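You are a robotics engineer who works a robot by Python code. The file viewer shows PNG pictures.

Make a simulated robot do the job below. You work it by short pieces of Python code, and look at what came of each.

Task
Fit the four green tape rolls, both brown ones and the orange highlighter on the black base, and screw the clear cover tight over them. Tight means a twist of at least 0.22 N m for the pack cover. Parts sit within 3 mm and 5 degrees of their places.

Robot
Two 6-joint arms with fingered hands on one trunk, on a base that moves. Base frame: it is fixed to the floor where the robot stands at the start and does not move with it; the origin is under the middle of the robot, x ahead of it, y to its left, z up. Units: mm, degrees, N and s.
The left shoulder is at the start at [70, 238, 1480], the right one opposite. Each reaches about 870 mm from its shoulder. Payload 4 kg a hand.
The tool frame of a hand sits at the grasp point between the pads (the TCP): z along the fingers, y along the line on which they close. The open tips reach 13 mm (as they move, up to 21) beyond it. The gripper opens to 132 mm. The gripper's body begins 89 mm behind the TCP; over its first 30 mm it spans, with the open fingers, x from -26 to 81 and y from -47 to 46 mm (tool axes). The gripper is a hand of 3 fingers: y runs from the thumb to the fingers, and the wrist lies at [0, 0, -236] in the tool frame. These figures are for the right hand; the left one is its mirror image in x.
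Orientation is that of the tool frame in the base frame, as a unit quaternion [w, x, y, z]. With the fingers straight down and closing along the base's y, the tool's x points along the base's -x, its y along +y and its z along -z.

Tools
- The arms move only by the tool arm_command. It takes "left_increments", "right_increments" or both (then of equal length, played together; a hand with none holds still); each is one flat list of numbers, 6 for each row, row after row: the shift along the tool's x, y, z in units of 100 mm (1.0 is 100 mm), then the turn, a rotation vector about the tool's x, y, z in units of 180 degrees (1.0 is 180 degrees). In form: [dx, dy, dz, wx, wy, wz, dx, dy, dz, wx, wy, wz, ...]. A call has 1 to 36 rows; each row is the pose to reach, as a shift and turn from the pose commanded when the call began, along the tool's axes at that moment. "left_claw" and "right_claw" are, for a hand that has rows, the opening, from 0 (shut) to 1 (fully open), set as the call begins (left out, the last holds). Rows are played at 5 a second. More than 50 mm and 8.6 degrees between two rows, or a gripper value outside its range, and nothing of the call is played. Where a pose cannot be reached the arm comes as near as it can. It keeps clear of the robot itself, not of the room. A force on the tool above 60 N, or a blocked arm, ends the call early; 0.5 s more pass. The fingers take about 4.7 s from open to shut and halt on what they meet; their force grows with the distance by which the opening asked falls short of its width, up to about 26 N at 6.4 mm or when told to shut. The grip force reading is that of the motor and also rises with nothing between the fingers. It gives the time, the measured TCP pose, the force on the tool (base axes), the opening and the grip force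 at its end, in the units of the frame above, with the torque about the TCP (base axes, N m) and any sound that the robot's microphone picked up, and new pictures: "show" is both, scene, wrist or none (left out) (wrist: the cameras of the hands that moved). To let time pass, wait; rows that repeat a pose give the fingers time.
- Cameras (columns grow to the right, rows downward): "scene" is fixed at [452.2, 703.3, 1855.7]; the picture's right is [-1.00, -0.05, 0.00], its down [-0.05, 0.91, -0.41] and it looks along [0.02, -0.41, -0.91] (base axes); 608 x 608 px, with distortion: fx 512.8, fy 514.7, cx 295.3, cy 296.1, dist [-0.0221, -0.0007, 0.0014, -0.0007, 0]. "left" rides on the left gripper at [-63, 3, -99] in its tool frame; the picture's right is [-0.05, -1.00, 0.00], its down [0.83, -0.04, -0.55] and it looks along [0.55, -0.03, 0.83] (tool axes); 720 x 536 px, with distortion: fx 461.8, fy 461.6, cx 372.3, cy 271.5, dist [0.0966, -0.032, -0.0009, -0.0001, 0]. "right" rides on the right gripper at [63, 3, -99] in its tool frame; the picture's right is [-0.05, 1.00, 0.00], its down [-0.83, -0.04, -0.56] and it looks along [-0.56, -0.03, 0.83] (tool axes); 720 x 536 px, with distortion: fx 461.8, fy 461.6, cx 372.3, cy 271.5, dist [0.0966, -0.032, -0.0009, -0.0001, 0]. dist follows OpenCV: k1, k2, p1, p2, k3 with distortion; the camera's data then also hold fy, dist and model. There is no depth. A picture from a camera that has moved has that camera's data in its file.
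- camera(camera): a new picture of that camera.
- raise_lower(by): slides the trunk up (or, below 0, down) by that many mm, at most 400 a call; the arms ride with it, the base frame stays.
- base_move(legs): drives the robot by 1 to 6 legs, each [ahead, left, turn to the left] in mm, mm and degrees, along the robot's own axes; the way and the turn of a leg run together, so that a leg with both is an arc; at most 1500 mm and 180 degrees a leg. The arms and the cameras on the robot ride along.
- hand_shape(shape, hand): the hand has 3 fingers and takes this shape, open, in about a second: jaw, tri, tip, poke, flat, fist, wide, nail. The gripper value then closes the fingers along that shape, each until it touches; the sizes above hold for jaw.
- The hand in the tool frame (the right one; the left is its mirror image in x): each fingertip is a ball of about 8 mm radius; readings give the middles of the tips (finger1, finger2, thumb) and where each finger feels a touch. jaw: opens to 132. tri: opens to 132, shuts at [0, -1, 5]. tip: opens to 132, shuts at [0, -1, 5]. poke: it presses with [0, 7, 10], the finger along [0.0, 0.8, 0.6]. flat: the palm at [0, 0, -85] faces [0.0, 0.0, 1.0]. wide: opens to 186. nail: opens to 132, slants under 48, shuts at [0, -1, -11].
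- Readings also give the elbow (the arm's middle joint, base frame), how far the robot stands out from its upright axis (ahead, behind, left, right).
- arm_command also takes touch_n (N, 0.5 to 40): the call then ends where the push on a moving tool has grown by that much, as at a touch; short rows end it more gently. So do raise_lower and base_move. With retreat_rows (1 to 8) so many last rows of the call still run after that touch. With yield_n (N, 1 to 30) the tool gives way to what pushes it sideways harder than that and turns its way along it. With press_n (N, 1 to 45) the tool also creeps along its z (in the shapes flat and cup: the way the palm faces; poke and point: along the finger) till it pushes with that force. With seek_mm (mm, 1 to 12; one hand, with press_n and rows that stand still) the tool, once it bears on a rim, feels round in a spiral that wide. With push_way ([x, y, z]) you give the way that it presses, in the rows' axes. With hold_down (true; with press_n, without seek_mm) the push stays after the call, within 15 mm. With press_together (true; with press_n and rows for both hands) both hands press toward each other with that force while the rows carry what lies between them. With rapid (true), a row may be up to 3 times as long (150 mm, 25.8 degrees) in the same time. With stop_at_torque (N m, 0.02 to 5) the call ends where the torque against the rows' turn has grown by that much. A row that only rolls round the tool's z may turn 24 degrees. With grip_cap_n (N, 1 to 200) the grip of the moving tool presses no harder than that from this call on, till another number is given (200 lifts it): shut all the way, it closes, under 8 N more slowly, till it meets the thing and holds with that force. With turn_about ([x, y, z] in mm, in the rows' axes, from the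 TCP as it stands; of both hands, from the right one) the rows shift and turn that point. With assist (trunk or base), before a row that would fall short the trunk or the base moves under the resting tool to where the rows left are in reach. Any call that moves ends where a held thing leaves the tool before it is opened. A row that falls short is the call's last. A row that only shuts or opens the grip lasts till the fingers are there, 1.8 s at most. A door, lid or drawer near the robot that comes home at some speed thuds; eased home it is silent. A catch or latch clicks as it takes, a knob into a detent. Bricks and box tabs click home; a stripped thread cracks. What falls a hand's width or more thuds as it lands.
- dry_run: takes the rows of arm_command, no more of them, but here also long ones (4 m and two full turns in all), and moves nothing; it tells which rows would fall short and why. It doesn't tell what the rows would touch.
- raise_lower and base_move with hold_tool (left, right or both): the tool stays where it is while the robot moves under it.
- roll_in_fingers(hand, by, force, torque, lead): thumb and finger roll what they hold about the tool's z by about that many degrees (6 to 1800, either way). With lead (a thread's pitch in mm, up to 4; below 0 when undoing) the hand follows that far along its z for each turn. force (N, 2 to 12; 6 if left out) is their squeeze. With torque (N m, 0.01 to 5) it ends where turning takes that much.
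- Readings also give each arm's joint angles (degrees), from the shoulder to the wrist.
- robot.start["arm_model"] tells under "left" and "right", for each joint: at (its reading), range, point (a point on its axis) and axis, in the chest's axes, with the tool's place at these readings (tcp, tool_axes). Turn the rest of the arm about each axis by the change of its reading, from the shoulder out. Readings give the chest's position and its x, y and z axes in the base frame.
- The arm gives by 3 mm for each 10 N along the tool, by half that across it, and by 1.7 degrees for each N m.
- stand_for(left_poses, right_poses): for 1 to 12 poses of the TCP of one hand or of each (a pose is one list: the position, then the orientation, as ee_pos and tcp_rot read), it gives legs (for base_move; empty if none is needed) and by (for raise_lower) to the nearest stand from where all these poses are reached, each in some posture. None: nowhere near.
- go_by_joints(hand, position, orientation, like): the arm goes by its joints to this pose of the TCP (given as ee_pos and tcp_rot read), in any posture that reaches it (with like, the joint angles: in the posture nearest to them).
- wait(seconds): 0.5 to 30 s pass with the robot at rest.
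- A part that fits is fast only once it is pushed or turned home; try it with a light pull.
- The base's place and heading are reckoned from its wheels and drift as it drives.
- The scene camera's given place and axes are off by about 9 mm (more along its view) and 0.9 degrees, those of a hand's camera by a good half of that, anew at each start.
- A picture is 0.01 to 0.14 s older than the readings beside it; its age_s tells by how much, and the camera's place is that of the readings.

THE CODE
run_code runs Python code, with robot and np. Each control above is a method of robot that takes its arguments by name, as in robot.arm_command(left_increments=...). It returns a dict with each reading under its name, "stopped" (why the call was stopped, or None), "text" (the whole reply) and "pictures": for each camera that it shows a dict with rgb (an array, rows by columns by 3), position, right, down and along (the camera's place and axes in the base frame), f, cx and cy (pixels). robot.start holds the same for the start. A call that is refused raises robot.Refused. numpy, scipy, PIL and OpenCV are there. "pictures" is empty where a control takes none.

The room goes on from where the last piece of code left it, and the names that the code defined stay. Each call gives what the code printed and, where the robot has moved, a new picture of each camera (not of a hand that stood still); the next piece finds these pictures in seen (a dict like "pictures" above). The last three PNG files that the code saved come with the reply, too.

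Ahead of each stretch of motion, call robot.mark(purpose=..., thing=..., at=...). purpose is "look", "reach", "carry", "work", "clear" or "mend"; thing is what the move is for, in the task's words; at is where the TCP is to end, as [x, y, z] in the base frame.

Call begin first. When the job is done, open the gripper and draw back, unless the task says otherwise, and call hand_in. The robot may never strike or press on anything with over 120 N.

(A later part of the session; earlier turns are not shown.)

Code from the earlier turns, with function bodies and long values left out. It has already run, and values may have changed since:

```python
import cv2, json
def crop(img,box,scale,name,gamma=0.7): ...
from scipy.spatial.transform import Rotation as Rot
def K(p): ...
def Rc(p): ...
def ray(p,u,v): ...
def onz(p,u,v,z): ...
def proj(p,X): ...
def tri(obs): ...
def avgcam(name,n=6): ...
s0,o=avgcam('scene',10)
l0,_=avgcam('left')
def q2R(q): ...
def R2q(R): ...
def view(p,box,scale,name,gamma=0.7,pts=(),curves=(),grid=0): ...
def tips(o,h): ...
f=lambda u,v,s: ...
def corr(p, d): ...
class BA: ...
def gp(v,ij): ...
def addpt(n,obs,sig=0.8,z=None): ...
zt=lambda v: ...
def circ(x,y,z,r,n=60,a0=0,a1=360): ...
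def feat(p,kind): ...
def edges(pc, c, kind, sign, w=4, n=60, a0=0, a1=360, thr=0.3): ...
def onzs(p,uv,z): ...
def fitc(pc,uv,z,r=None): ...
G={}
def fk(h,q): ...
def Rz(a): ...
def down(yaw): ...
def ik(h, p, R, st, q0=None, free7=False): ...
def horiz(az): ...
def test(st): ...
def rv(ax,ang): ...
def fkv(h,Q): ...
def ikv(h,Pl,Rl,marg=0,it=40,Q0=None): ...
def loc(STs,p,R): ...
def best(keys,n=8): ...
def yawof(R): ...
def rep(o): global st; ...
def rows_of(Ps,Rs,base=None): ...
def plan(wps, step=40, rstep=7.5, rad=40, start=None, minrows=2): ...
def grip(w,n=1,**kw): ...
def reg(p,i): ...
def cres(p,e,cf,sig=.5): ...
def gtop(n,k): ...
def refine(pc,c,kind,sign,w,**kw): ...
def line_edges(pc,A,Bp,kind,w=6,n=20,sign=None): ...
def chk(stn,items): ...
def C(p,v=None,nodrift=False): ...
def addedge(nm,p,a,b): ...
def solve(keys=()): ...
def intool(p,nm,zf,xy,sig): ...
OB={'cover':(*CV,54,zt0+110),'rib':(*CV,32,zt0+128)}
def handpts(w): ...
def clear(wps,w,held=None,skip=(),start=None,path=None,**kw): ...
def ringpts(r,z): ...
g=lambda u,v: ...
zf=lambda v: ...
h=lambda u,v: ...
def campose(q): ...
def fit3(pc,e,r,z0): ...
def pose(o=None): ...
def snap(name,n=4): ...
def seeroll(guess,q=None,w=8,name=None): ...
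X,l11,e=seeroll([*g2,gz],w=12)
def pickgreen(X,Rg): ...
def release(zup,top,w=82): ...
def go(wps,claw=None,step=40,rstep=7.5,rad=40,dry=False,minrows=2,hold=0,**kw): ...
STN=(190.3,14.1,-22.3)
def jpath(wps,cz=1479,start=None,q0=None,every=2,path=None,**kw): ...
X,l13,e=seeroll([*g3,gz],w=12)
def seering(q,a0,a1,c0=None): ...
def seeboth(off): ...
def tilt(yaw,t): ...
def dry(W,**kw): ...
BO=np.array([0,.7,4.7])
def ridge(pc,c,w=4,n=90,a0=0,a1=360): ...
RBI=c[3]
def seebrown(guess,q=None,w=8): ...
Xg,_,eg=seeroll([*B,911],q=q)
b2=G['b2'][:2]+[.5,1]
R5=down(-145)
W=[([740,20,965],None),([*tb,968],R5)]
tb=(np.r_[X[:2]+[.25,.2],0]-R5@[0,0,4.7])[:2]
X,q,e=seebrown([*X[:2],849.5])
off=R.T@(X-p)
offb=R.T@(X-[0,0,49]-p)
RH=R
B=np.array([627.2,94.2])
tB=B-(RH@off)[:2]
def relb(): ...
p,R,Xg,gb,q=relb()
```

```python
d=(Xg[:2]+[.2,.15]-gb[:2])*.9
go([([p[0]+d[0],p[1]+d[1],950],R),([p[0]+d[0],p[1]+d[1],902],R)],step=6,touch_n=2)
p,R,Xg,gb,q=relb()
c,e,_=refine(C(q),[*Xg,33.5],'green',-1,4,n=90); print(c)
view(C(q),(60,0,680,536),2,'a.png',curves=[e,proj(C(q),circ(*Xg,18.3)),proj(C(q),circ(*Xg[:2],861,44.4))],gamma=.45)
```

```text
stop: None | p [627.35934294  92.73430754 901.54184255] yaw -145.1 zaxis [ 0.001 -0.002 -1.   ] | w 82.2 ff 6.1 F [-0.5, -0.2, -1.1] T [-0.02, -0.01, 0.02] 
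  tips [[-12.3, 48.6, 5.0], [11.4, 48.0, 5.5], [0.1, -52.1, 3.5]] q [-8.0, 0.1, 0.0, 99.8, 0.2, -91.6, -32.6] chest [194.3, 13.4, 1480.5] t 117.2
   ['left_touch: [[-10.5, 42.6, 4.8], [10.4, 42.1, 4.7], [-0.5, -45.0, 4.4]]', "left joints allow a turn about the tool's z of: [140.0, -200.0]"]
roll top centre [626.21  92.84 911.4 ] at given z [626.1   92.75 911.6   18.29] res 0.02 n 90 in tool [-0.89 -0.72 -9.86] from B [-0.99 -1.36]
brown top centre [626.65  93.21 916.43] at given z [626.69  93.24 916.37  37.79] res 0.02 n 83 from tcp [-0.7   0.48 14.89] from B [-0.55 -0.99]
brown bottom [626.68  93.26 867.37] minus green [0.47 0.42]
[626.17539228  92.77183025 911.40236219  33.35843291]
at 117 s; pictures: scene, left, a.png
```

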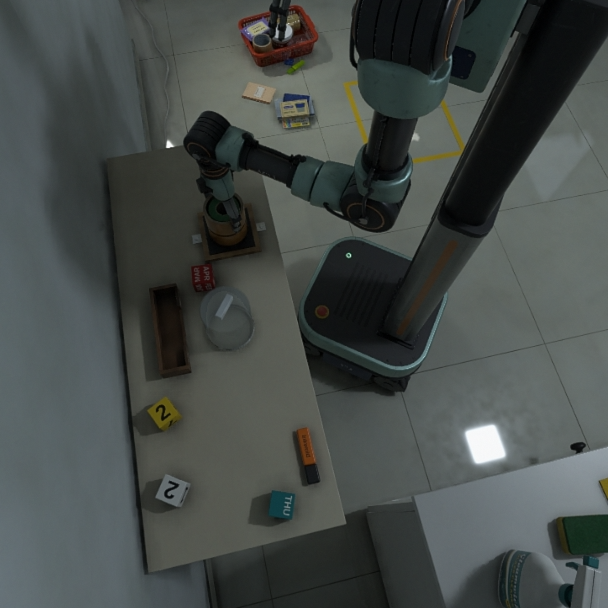

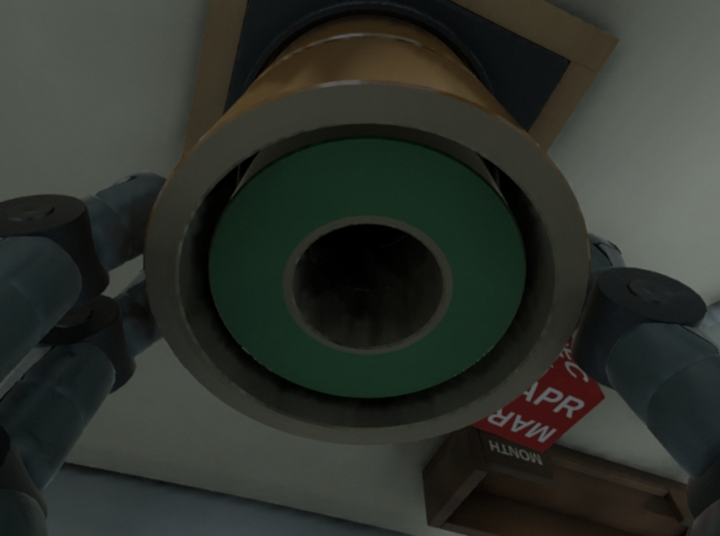

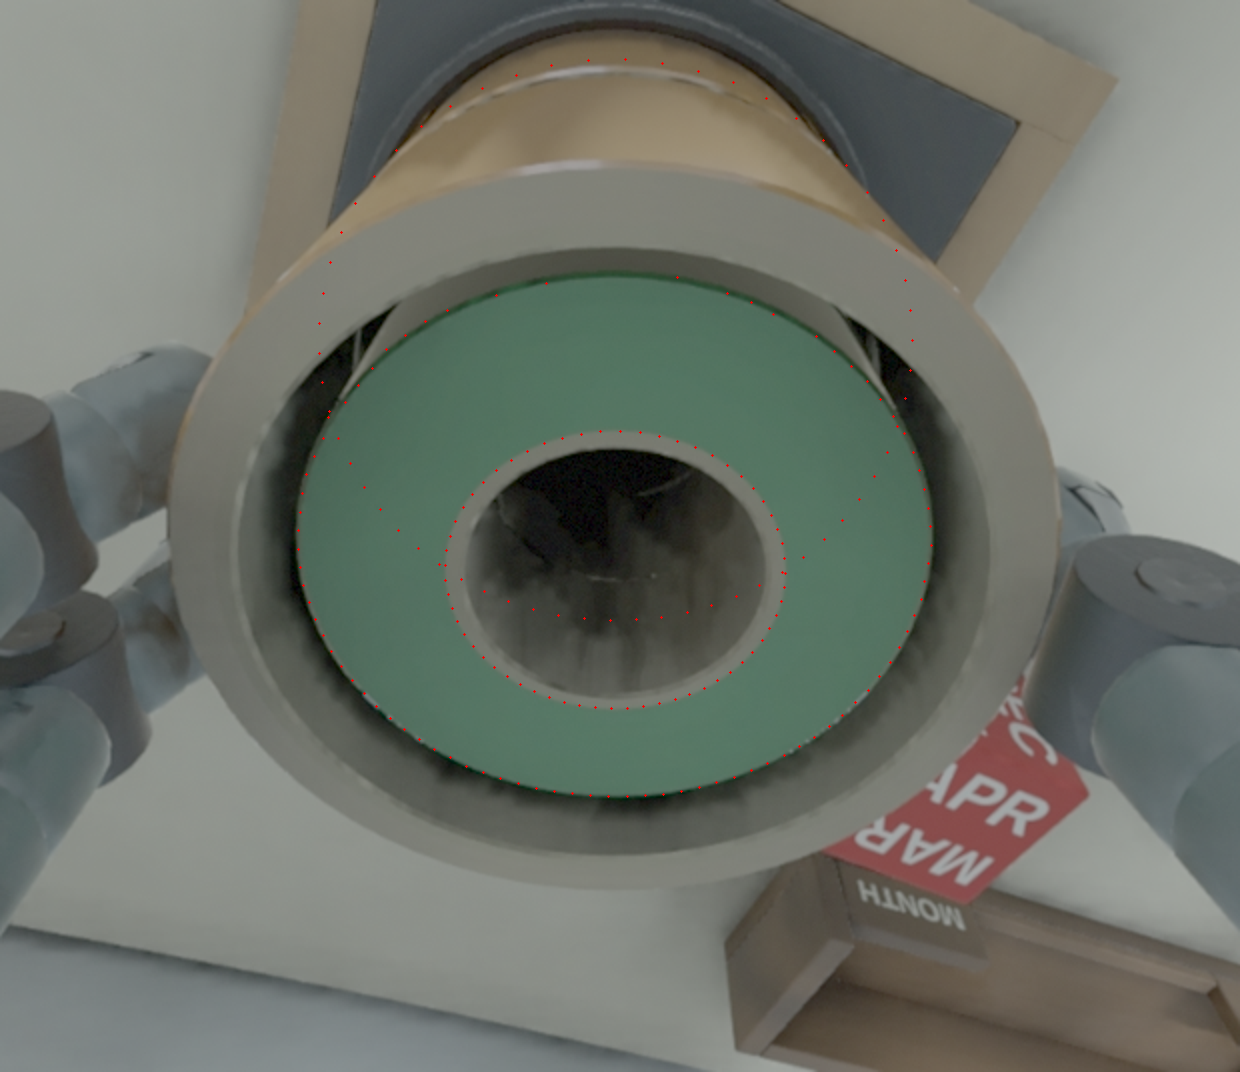

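```python
go([([p[0],p[1],891],R)],step=3,touch_n=1.5)
p,R,Xg,gb,q=relb(); c,er=seering(q,-145-50,-145+50)
```

```text
stop: stopped in row 5 (left hand): the force on the tool changed by as much as was asked; the commanded pose now lies on the row's line, as far along as the tool got | p [627.68705211  92.19193436 894.53929816] yaw -145.0 zaxis [ 0.001 -0.003 -1.   ] | w 81.9 ff 6.1 F [-0.1, -0.7, 0.0] T [-0.02, 0.0, 0.02] 
  tips [[-12.3, 48.6, 5.0], [11.4, 48.0, 5.5], [0.1, -52.1, 3.5]] q [-7.9, -0.1, 0.0, 98.6, 0.0, -90.4, -32.6] chest [194.3, 13.4, 1480.5] t 118.7
   ['left_touch: [[-9.9, 42.2, 5.5], [10.2, 41.9, 5.1], [0.2, -46.0, 4.4]]', "left joints allow a turn about the tool's z of: [140.0, -200.0]", "stopped in row 5 (left hand): the force on the tool changed by as much as was asked; the commanded pose now lies on the row's line, as far along as the tool got"]
roll top centre [626.73  93.39 910.61] at given z [626.11  92.91 911.6   18.09] res 0.02 n 90 in tool [ -0.11  -1.48 -16.08] from B [-0.47 -0.81]
brown top centre [626.81  92.91 909.63] at given z [626.97  93.04 909.37  37.89] res 0.01 n 88 from tcp [-0.88  0.72 15.09] from B [-0.39 -1.29]
brown bottom [627.03  92.69 860.37] minus green [ 0.3 -0.7]
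ring [626.54  93.11 825.21  45.72] 0.04 40
at 119 s; pictures: scene, left
```

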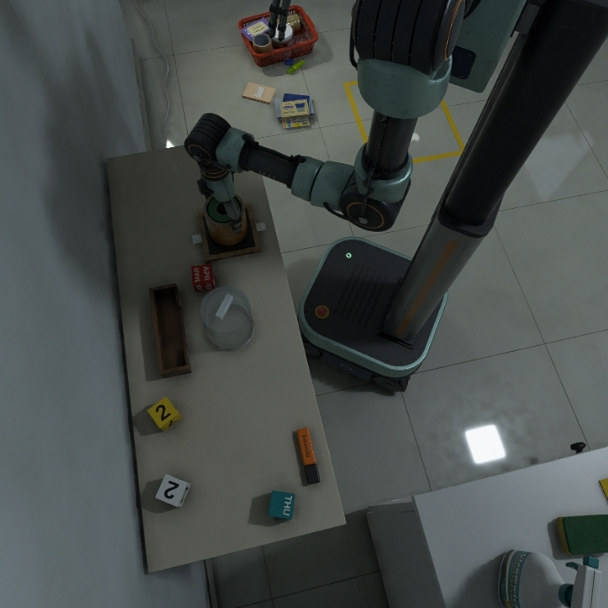

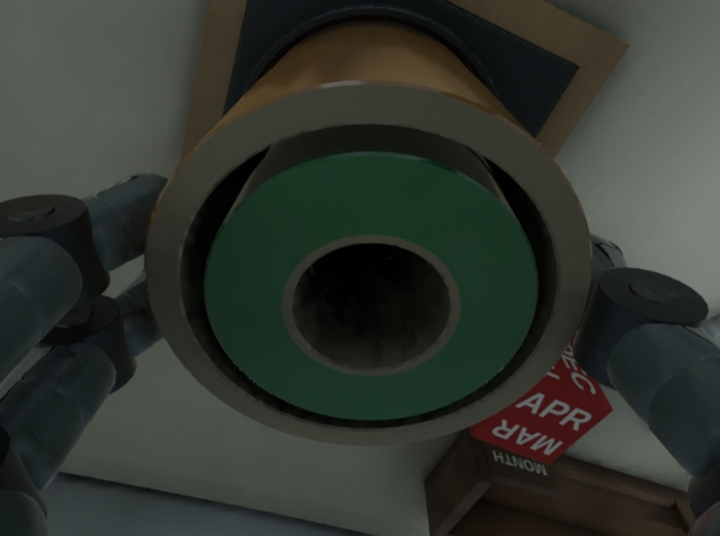

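```python
p,R=pose(); robot.mark(purpose='clear',thing='brown tape roll',at=[float(p[0]),float(p[1]),942])
grip(99); go([([p[0],p[1],942],R)],step=24)
l22=snap('left',6); Xg,_,_=seeroll([*B,911.5],q=l22); Xb,_,_=seebrown([*B,910.5],q=l22,w=4); seering(l22,-145-50,-145+50)
OB['stack']=(*B,45,912); OB.pop('brown')
# highlighter: rounded box fit to silhouettes
def boxpts(c,ang,L0,L1,w,t,r,z0):
    u=np.array([np.cos(np.radians(ang)),np.sin(np.radians(ang)),0]); v=np.array([u[1],-u[0],0]); k=np.array([0,0,1.])
    return rbox(np.r_[c,z0],u,v,k,L0,L1,w,t,r)
SPH=np.random.RandomState(0).randn(260,3); SPH/=np.linalg.norm(SPH,axis=1)[:,None]
def rbox(o,u,v,k,L0,L1,w,t,r):
    return np.concatenate([o+a*u+b*v+cc*k+r*SPH for a in(L0+r,L1-r) for b in(-w/2+r,w/2-r) for cc in(-t/2+r,t/2-r)])
def outline(pc,X,step=3):
    U=proj(pc,X).astype(np.float32); H=cv2.convexHull(U)[:,0]; H=np.vstack([H,H[:1]]); L=np.r_[0,np.cumsum(np.linalg.norm(np.diff(H,axis=0),axis=1))]; s=np.arange(0,L[-1],step)
    return np.c_[np.interp(s,L,H[:,0]),np.interp(s,L,H[:,1])]
lc0=C(l0); sc0=C(s0)
A=onz(sc0,301.6,427.7,807); Cc=onz(sc0,313.6,482.7,808); print(A,Cc,np.linalg.norm(A-Cc),np.degrees(np.arctan2(*(Cc-A)[[1,0]])))
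hl=dict(c=A[:2],ang=104.8,L=108.5,Lb=73,w=25.5,t=15)
def hlcurves(pc): return [outline(pc,boxpts(hl['c'],hl['ang'],0,hl['Lb'],hl['w'],hl['t'],4,800+hl['t']/2)),outline(pc,boxpts(hl['c'],hl['ang'],hl['Lb'],hl['L'],hl['w'],hl['t'],2.5,800+hl['t']/2))]
view(lc0,(25,65,210,165),7,'a.png',curves=hlcurves(lc0),gamma=.6)
view(C(l13),(430,440,720,536),5,'b.png',curves=hlcurves(C(l13)),gamma=.5)
view(C(l11),(180,470,440,536),5.5,'c.png',curves=hlcurves(C(l11)),gamma=.5)
```

```text
stop: None | p [626.93960214  92.99006935 895.21471529] yaw -145.1 zaxis [ 0.001 -0.003 -1.   ] | w 95.5 ff 0.0 F [0.8, 0.1, 0.2] T [0.01, -0.01, 0.01] 
  tips [[-12.2, 57.8, 4.4], [11.8, 57.9, 6.0], [0.5, -57.7, 4.0]] q [-8.0, 0.0, 0.0, 98.6, 0.1, -90.5, -32.6] chest [194.2, 13.6, 1480.0] t 120.1
   ['left_mean force: [0.13, 0.02, -0.02]', "left joints allow a turn about the tool's z of: [140.0, -200.0]"]
stop: None | p [627.36763692  92.63118539 941.69456817] yaw -145.0 zaxis [-0.    -0.003 -1.   ] | w 95.5 ff 0.2 F [0.7, 0.8, 0.4] T [-0.01, -0.04, -0.03] 
  tips [[-12.2, 57.8, 4.4], [11.8, 57.9, 6.0], [0.5, -57.7, 4.0]] q [-8.1, -0.2, 0.0, 107.2, 0.0, -99.0, -32.6] chest [194.1, 13.6, 1480.0] t 121.5
   ["left joints allow a turn about the tool's z of: [140.0, -200.0]"]
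roll top centre [626.81  94.05 910.91] at given z [626.59  93.87 911.5   18.25] res 0.02 n 90 in tool [ 0.41 -1.54 30.78] from B [-0.39 -0.15]
brown top centre [626.7   94.09 909.6 ] at given z [626.35  93.83 910.5   37.49] res 0.03 n 88 from tcp [ -0.67   1.45 -32.09] from B [-0.5  -0.11]
ring [626.49  93.85 825.21  45.72] 0.04 33
[435.57623702 541.09604169 807.        ] [408.0543945  645.74225147 808.        ] 108.20943136270562 104.73504506943208
at 122 s; pictures: scene, left, a.png, b.png, c.png
```

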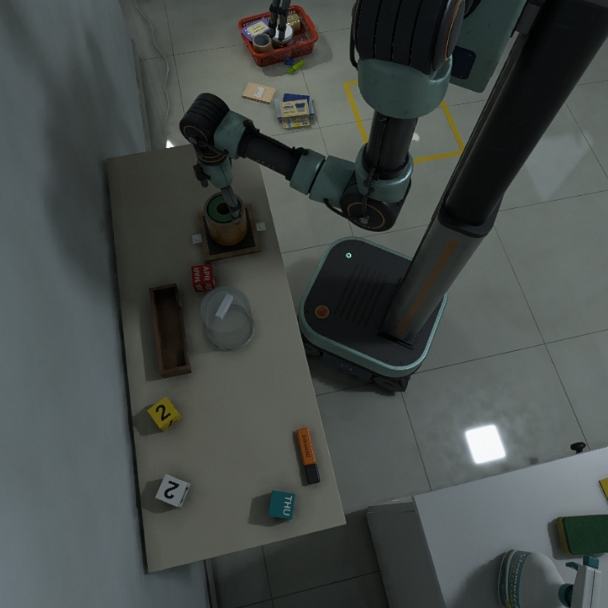

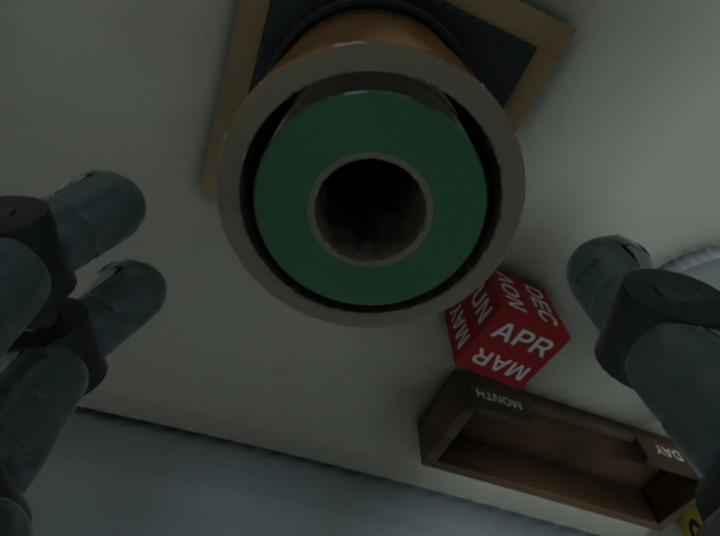

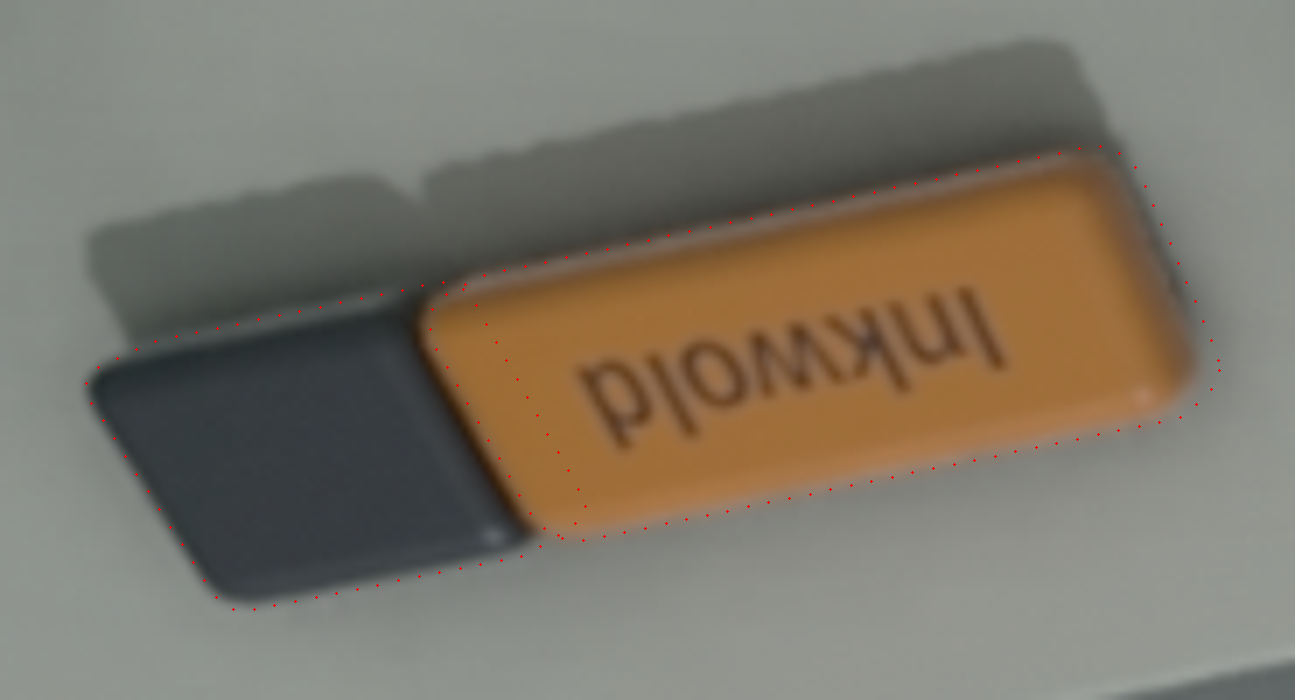

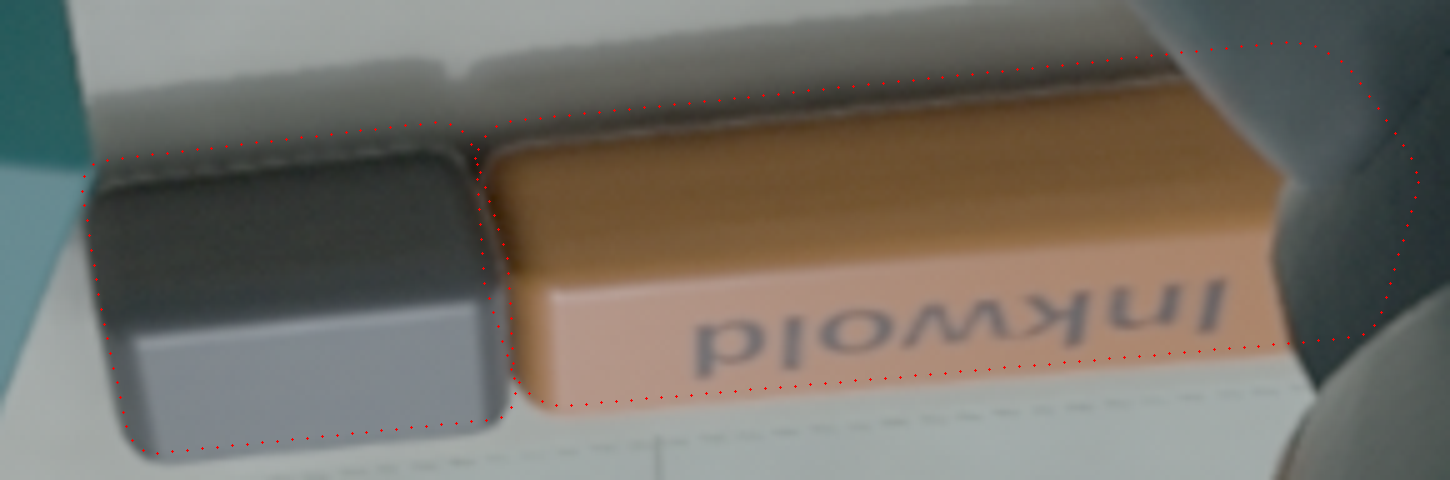

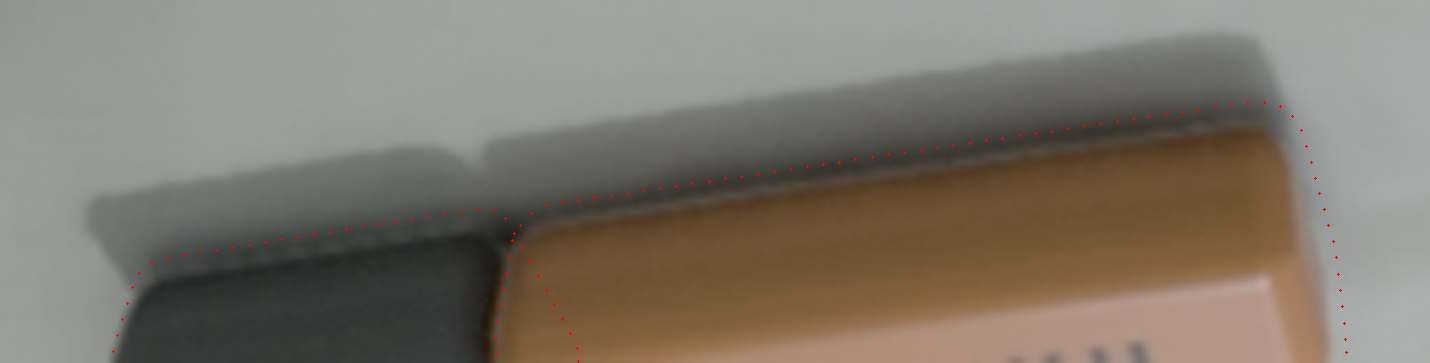

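```python
hl.update(c=np.array([435.0,543.0]),L=106,Lb=71,w=24.2)
uh=np.array([np.cos(np.radians(104.8)),np.sin(np.radians(104.8))]); th=hl['c']+21*uh; R6=down(104.8-180)
W=[([545,150,940],down(-125)),([470,270,880],down(-100)),([452,410,850],down(-78)),([*th,845],R6),([*th,838],R6)]
clear(W,60); Q=jpath(W,every=3); print(dry(W+[([*th,811],R6)]))
W2=[([*th,845],R6),([445,420,850],R6),([440,290,880],down(-55)),([450,190,920],down(-25))]
held=np.array([[x,0,5,13] for x in(-10,20,50,75)],float)
Q2=jpath(W2,start=(np.r_[th,813],R6),q0=Q[-1],every=3); clear(W2,24,held,start=(np.r_[th,813],R6))
for az in(-22,-30):
    qh,e,pts=ik('left',[*B,1015],horiz(az),(*STN,1480),q0=[-35,0,0,90,0,40,90]); print(az,qh.round(),e,pts[[3,5]].round())
```

```text
clear {'cover': (14, [464.0, 315.0, 870.0]), 'rib': (36, [465.0, 306.0, 872.0]), 'stack': (13, [555.0, 146.0, 938.0]), 'wall': 207}
   1 [616. 100. 941.] [-10.   1. 109.   1. -99. -30.] 0.0
   4 [538. 163. 932.] [-28.  10. 120.   9. -92.  -5.] 0.0
   7 [480. 257. 887.] [-45.  28. 117.  21. -70.  23.] 0.0
   10 [457. 370. 859.] [-56.  47. 106.  34. -46.  44.] 0.0
   13 [441. 487. 847.] [-63.  56.  89.  57. -27.  35.] 0.0
   16 [430. 563. 838.] [-60.  55.  73.  87. -24.   2.] 0.0
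rows 16 min [-64.   1.  73.   1. -99. -30.] max [-10.  57. 120.  87. -23.  47.] err 0.0
every row is in reach
   1 [430. 563. 827.] [-57.  52.  70.  86. -26.  -1.] 0.0
   4 [439. 473. 848.] [-63.  56.  92.  53. -28.  40.] 0.0
   7 [443. 360. 864.] [-58.  45. 108.  31. -47.  64.] 0.0
   10 [443. 263. 891.] [-52.  28. 120.  19. -66.  80.] 0.0
   13 [449. 199. 917.] [-46.  11. 126.   8. -80.  91.] 0.0
   14 [450. 190. 920.] [-45.   8. 126.   6. -81.  92.] 0.0
rows 14 min [-64.   8.  70.   6. -81.  -1.] max [-45.  57. 126.  86. -22.  92.] err 0.0
clear {'thu': (32, [430.0, 563.0, 817.0]), 'wall': 273}
-22 [-39.   0.   0.  96.   1.  33.  90.] 7.585517065221157e-13 [[ 180.  276. 1214.]
 [ 408.  183. 1015.]]
-30 [-39.   6.   0.  96.  -7.  34. 100.] 3.3460394570841206e-13 [[ 195.  306. 1214.]
 [ 423.  212. 1015.]]
at 122 s; pictures: scene
```

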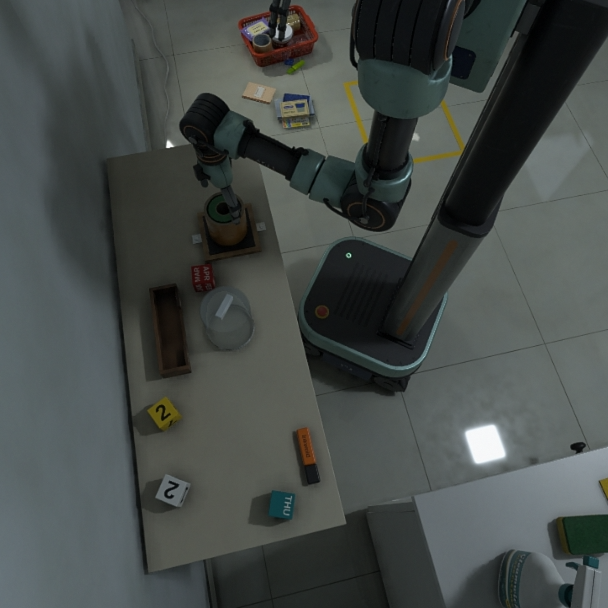

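```python
W=[([545,148,944],down(-125)),([456,265,876],down(-100)),([443,410,843],down(-78)),([th[0]+3,th[1]-20,840],R6),([*th,836],R6)]
clear(W,60); jpath(W,every=0)
robot.mark(purpose='reach',thing='orange highlighter',at=[float(th[0]),float(th[1]),813])
go(W,claw=40,step=38)
l23=snap('left',6); pc=C(l23)
def hlcurves(pc): return [outline(pc,boxpts(hl['c'],hl['ang'],0,hl['Lb'],hl['w'],hl['t'],5,800+hl['t']/2),5),outline(pc,boxpts(hl['c'],hl['ang'],hl['Lb'],hl['L'],hl['w'],hl['t'],3.5,800+hl['t']/2),5)]
view(pc,(160,60,560,500),2.6,'a.png',curves=hlcurves(pc),gamma=.5,pts=proj(pc,l23['tips']))
```

```text
clear {'cover': (27, [452.0, 307.0, 866.0]), 'stack': (16, [624.0, 95.0, 942.0]), 'wall': 207}
rows 17 min [-62.   1.  73.   1. -99. -30.] max [-10.  56. 121.  87. -24.  45.] err 0.0
stop: None | p [428.49422146 561.98553256 835.48203049] yaw -75.2 zaxis [ 0.002 -0.003 -1.   ] | w 40.8 ff 0.1 F [-1.1, -0.9, -0.1] T [0.02, 0.03, -0.01] 
  tips [[-11.6, 27.8, 5.2], [11.4, 28.0, 4.8], [0.2, -29.6, 3.0]] q [-60.1, 54.4, 0.0, 73.3, 86.3, -23.8, 1.8] chest [194.6, 15.7, 1480.7] t 126.0
   ["left joints allow a turn about the tool's z of: [170.0, -170.0]"]
at 126 s; pictures: scene, left, a.png
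```

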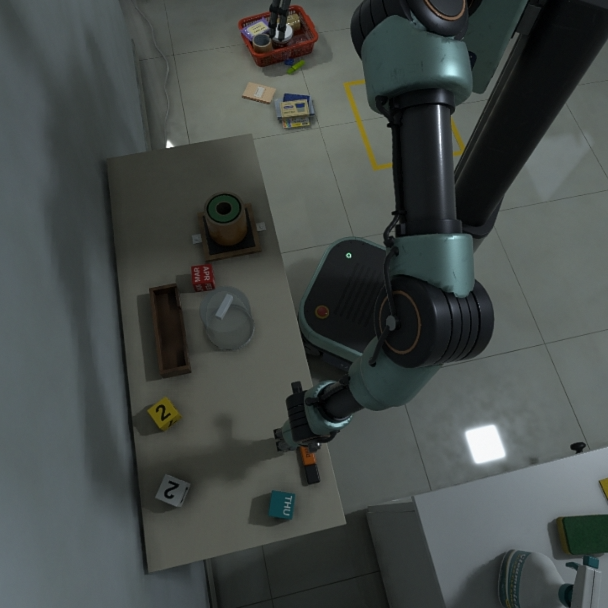

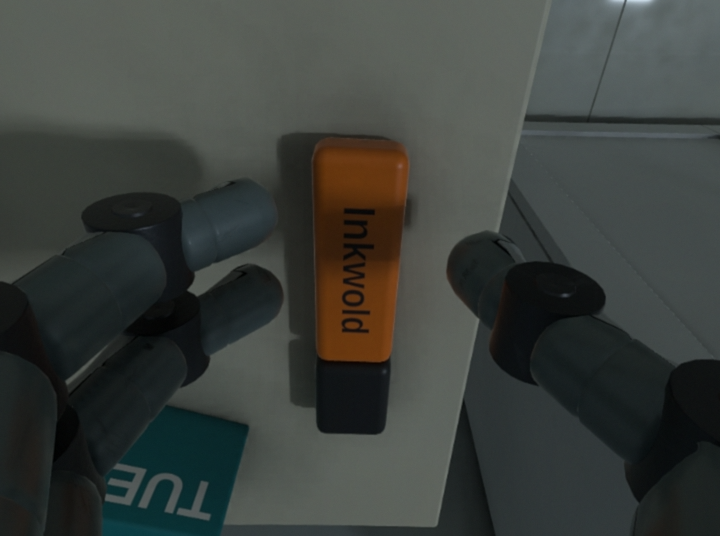

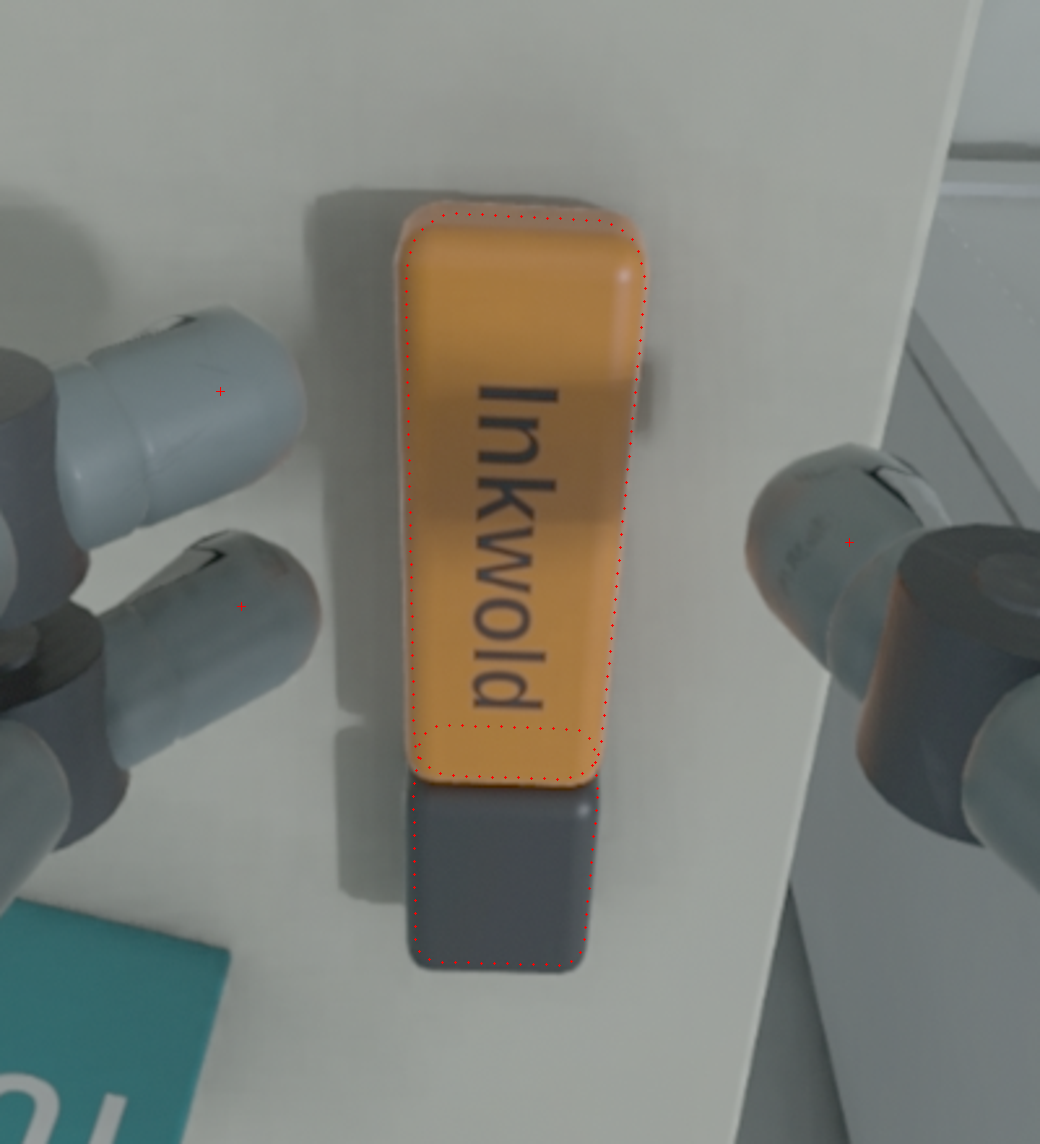

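```python
vh=np.array([uh[1],-uh[0]]); hl.update(c=hl['c']-1.3*uh+.5*vh,L=108.5,Lb=73,w=25.2)
th=hl['c']+21.5*uh+0.3*vh
go([([*th,826],R6),([*th,809],R6)],step=4,touch_n=1.5)
q=snap('left',4); p,R=pose(); print(R.T@(np.r_[hl['c'],807.5]-p))
assert p[2]<816.5
grip(20,grip_cap_n=7)
l24=snap('left',6); pc=C(l24)
view(pc,(160,100,560,520),2.6,'a.png',curves=hlcurves(pc),gamma=.5,pts=proj(pc,l24['tips']))
```

```text
stop: stopped in row 8 (left hand): the force on the tool changed by as much as was asked; the commanded pose now lies on the row's line, as far along as the tool got | p [430.47116172 563.30777081 814.50146949] yaw -75.3 zaxis [ 0.002 -0.001 -1.   ] | w 41.0 ff 0.2 F [0.5, 0.9, 0.1] T [-0.02, 0.0, -0.01] 
  tips [[-11.6, 27.8, 5.2], [11.4, 28.0, 4.8], [0.2, -29.6, 3.0]] q [-53.5, 49.9, 0.0, 67.5, 84.5, -27.1, -2.9] chest [194.6, 15.8, 1480.7] t 128.2
   ['left_touch: [[-8.2, 27.2, 13.7], -, -]', "left joints allow a turn about the tool's z of: [170.0, -170.0]", "stopped in row 8 (left hand): the force on the tool changed by as much as was asked; the commanded pose now lies on the row's line, as far along as the tool got"]
[-22.08095773  -0.29906888   7.03319015]
stop: None | p [430.16298687 563.81017558 814.42371221] yaw -75.2 zaxis [ 0.002 -0.001 -1.   ] | w 27.9 ff 5.6 F [-0.2, 0.5, -0.2] T [0.01, -0.01, 0.0] 
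  tips [[-11.9, 20.3, 4.9], [11.7, 20.3, 5.2], [0.3, -20.2, 3.1]] q [-53.4, 49.9, 0.0, 67.3, 84.7, -27.1, -3.2] chest [194.6, 15.6, 1480.7] t 129.1
   ['left_mean force: [0.19, 0.34, 0.37]', 'left_touch: [[-12.0, 12.9, 5.5], [10.9, 13.0, 5.4], [-0.6, -12.4, 3.0]]', "left joints allow a turn about the tool's z of: [170.0, -170.0]"]
at 129 s; pictures: scene, left, a.png
```

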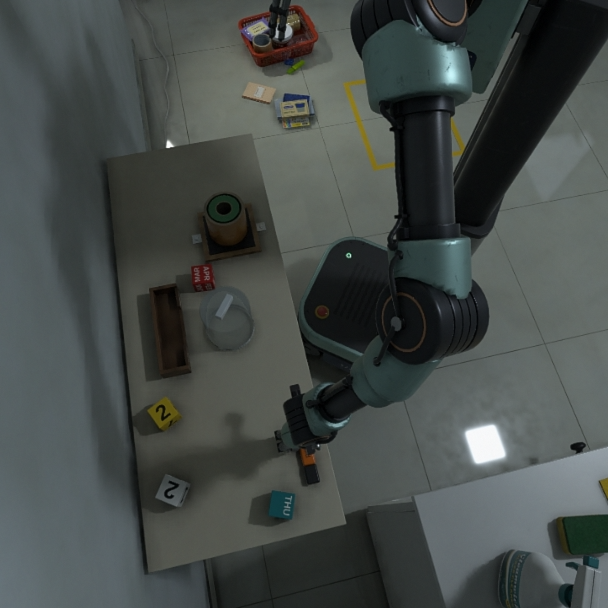

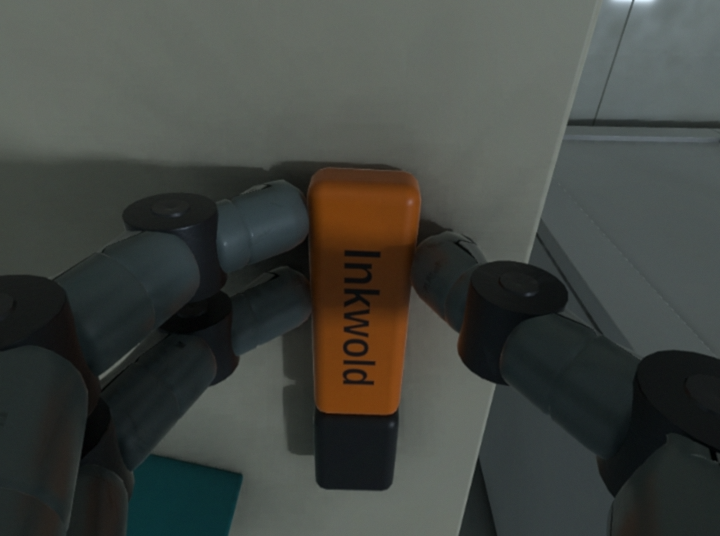

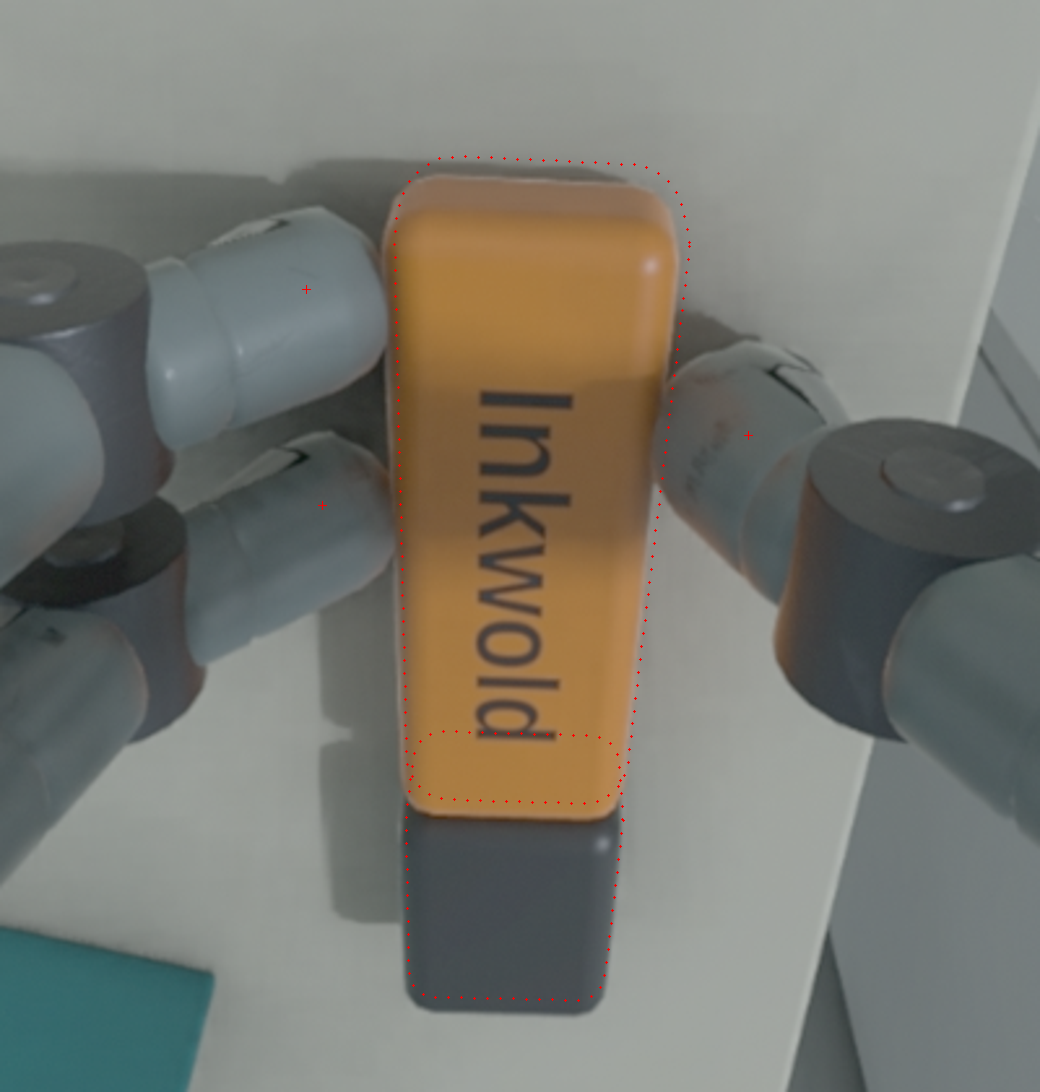

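```python
p,R=pose(); robot.mark(purpose='carry',thing='orange highlighter',at=[622,96,937])
go([([p[0],p[1],838],R6),([442,470,841],R6)],step=22,rad=18)
l25=snap('left',6)
a=np.hstack([l24['rgb'][140:520,260:460],l25['rgb'][140:520,260:460]]); view({'rgb':a},(0,0,400,380),3,'a.png',gamma=.5)
def pit(a,az=-22): return down(az)@Rot.from_euler('y',-a,degrees=True).as_matrix()
print((pit(90)-horiz(-22)).round(3).max())
tH=(np.r_[B,0]-horiz(-22)@[0,.3,5.7])[:2]; dirv=np.array([np.cos(np.radians(-22)),np.sin(np.radians(-22))])
W=[([440,400,845],down(-72)),([440,280,880],down(-48)),([*(tH-165*dirv),935],pit(8)),([*(tH-115*dirv),990],pit(42)),([*(tH-55*dirv),1028],pit(72)),([*tH,1032],pit(90)),([*tH,1012],pit(90))]
clear(W,24,held); Q=jpath(W,every=1); print(dry(W))
```

```text
stop: None | p [443.34029383 468.15245345 840.40992307] yaw -75.2 zaxis [-0.005 -0.003 -1.   ] | w 24.2 ff 7.4 F [-0.3, 0.1, 0.9] T [-0.02, -0.02, 0.0] 
  tips [[-12.3, 18.9, 4.6], [11.8, 18.3, 5.0], [-0.2, -20.0, 4.2]] q [-60.4, 53.3, 0.0, 90.8, 52.7, -30.3, 38.1] chest [194.6, 15.3, 1480.7] t 131.1
   ['left_touch: [[-11.6, 13.5, 4.9], [11.4, 11.8, 5.0], [-0.3, -12.7, 4.0]]', "left joints allow a turn about the tool's z of: [210.0, -130.0]"]
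0.0
clear {'stack': (12, [622.0, 96.0, 1012.0]), 'wall': 246}
   1 [443. 454. 841.] [-60.  52.  93.  49. -32.  42.] 0.0
   2 [441. 426. 843.] [-59.  50.  97.  42. -36.  48.] 0.0
   3 [440. 387. 849.] [-58.  46. 103.  35. -42.  57.] 0.0
   4 [440. 350. 860.] [-57.  42. 109.  30. -49.  67.] 0.0
   5 [440. 313. 870.] [-55.  37. 114.  25. -56.  74.] 0.0
   6 [443. 277. 883.] [-52.  30. 118.  20. -63.  80.] 0.0
   7 [449. 243. 897.] [-51.  24. 122.  16. -67.  85.] 0.0
   8 [457. 210. 912.] [-49.  16. 125.  11. -71.  89.] 0.0
   9 [465. 178. 927.] [-47.   7. 128.   5. -74.  91.] 0.0
   10 [476. 160. 942.] [-48.   2. 131.   1. -72.  92.] 0.0
   11 [484. 153. 953.] [-52.   0. 132.   0. -62.  91.] 0.0
   12 [493. 148. 964.] [-56.  -0. 133.  -0. -52.  90.] 0.0
   13 [504. 144. 976.] [-58.  -0. 133.  -0. -41.  90.] 0.0
   14 [515. 139. 987.] [-60.  -0. 132.  -0. -31.  90.] 0.0
   15 [527. 134. 997.] [-61.  -0. 129.  -0. -21.  91.] 0.0
   16 [ 541.  129. 1007.] [-60.  -0. 127.  -1. -11.  91.] 0.0
   17 [ 554.  123. 1017.] [-59.  -0. 123. -10.  -1. 100.] 0.0
   18 [ 569.  117. 1024.] [-56.  -0. 118.   2.   8.  88.] 0.0
   19 [ 588.  110. 1029.] [-52.  -0. 113.   1.  17.  89.] 0.0
   20 [ 609.  101. 1031.] [-46.  -0. 106.   1.  26.  89.] 0.0
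   21 [ 621.   96. 1026.] [-42.  -0.  99.   1.  32.  90.] 0.0
   22 [ 622.   96. 1012.] [-40.  -0.  96.   1.  34.  90.] 0.0
rows 22 min [-61.  -0.  93. -10. -74.  42.] max [-40.  52. 133.  49.  34. 100.] err 0.0
every row is in reach
at 131 s; pictures: scene, left, a.png
```

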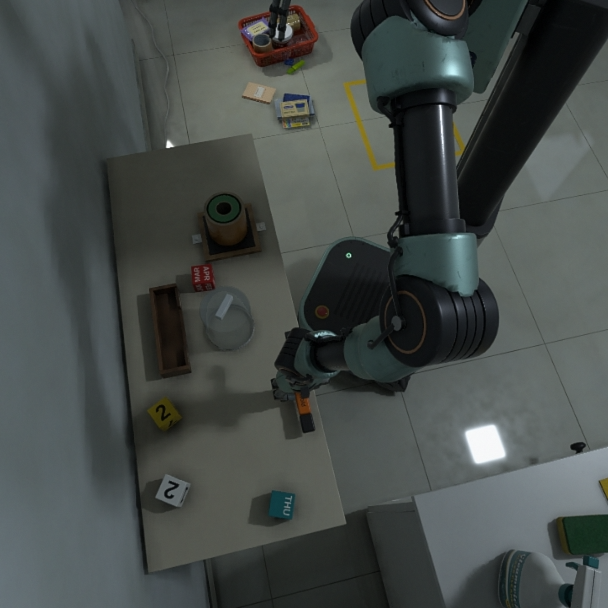

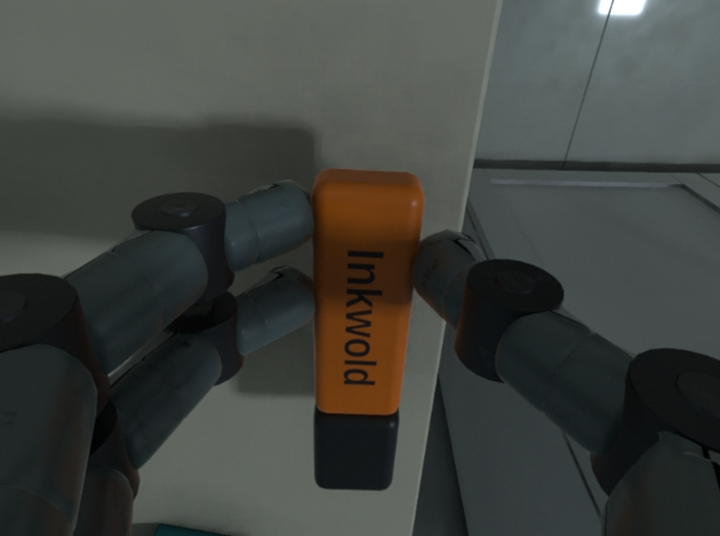

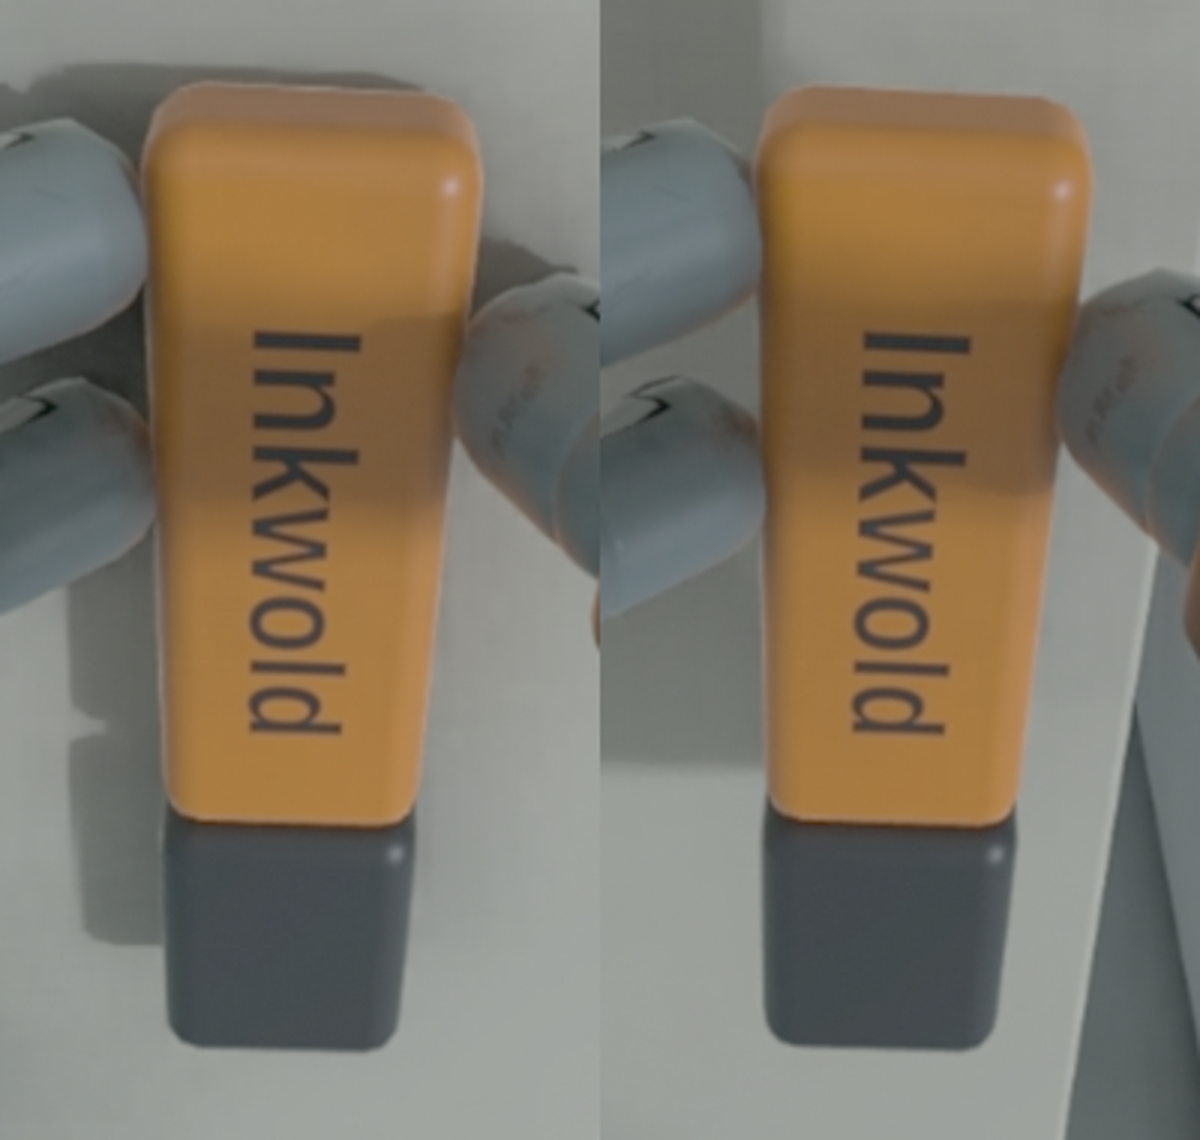

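```python
W[-1]=([*tH,1016],pit(90))
go(W,step=38,rstep=7)
l26=snap('left',8); s26=snap('scene',10); pc=C(l26); p,R=pose()
Xg,_,eg=seeroll([*B,911.5],q=l26)
view(pc,(160,100,560,536),2.6,'a.png',curves=[proj(pc,circ(*B,911.5,r)) for r in(16.4,33.5,44.4)],gamma=.5)
view(C(s26),(180,150,290,265),9,'b.png',gamma=.5)
```

```text
stop: None | p [ 621.73810132   95.76511032 1014.96034184] yaw -119.0 zaxis [ 0.928 -0.373  0.001] | w 23.6 ff 7.1 F [0.3, 0.1, 0.3] T [-0.01, 0.0, -0.02] 
  tips [[-12.3, 18.9, 4.6], [11.8, 18.3, 5.0], [-0.2, -20.0, 4.2]] q [-40.4, -0.3, 0.0, 96.4, 0.4, 34.0, 89.2] chest [192.7, 13.2, 1480.4] t 136.8
   ['left_touch: [[-10.4, 12.7, 5.3], [12.2, 12.9, 5.3], [-0.3, -13.2, 4.5]]', "left joints allow a turn about the tool's z of: [260.0, -80.0]"]
roll top centre [624.39  95.48 910.14] at given z [623.75  95.74 911.5   18.19] res 0.03 n 30 in tool [1.0482e+02 3.0000e-02 2.4800e+00] from B [-2.81  1.28]
at 137 s; pictures: scene, left, a.png, b.png
```

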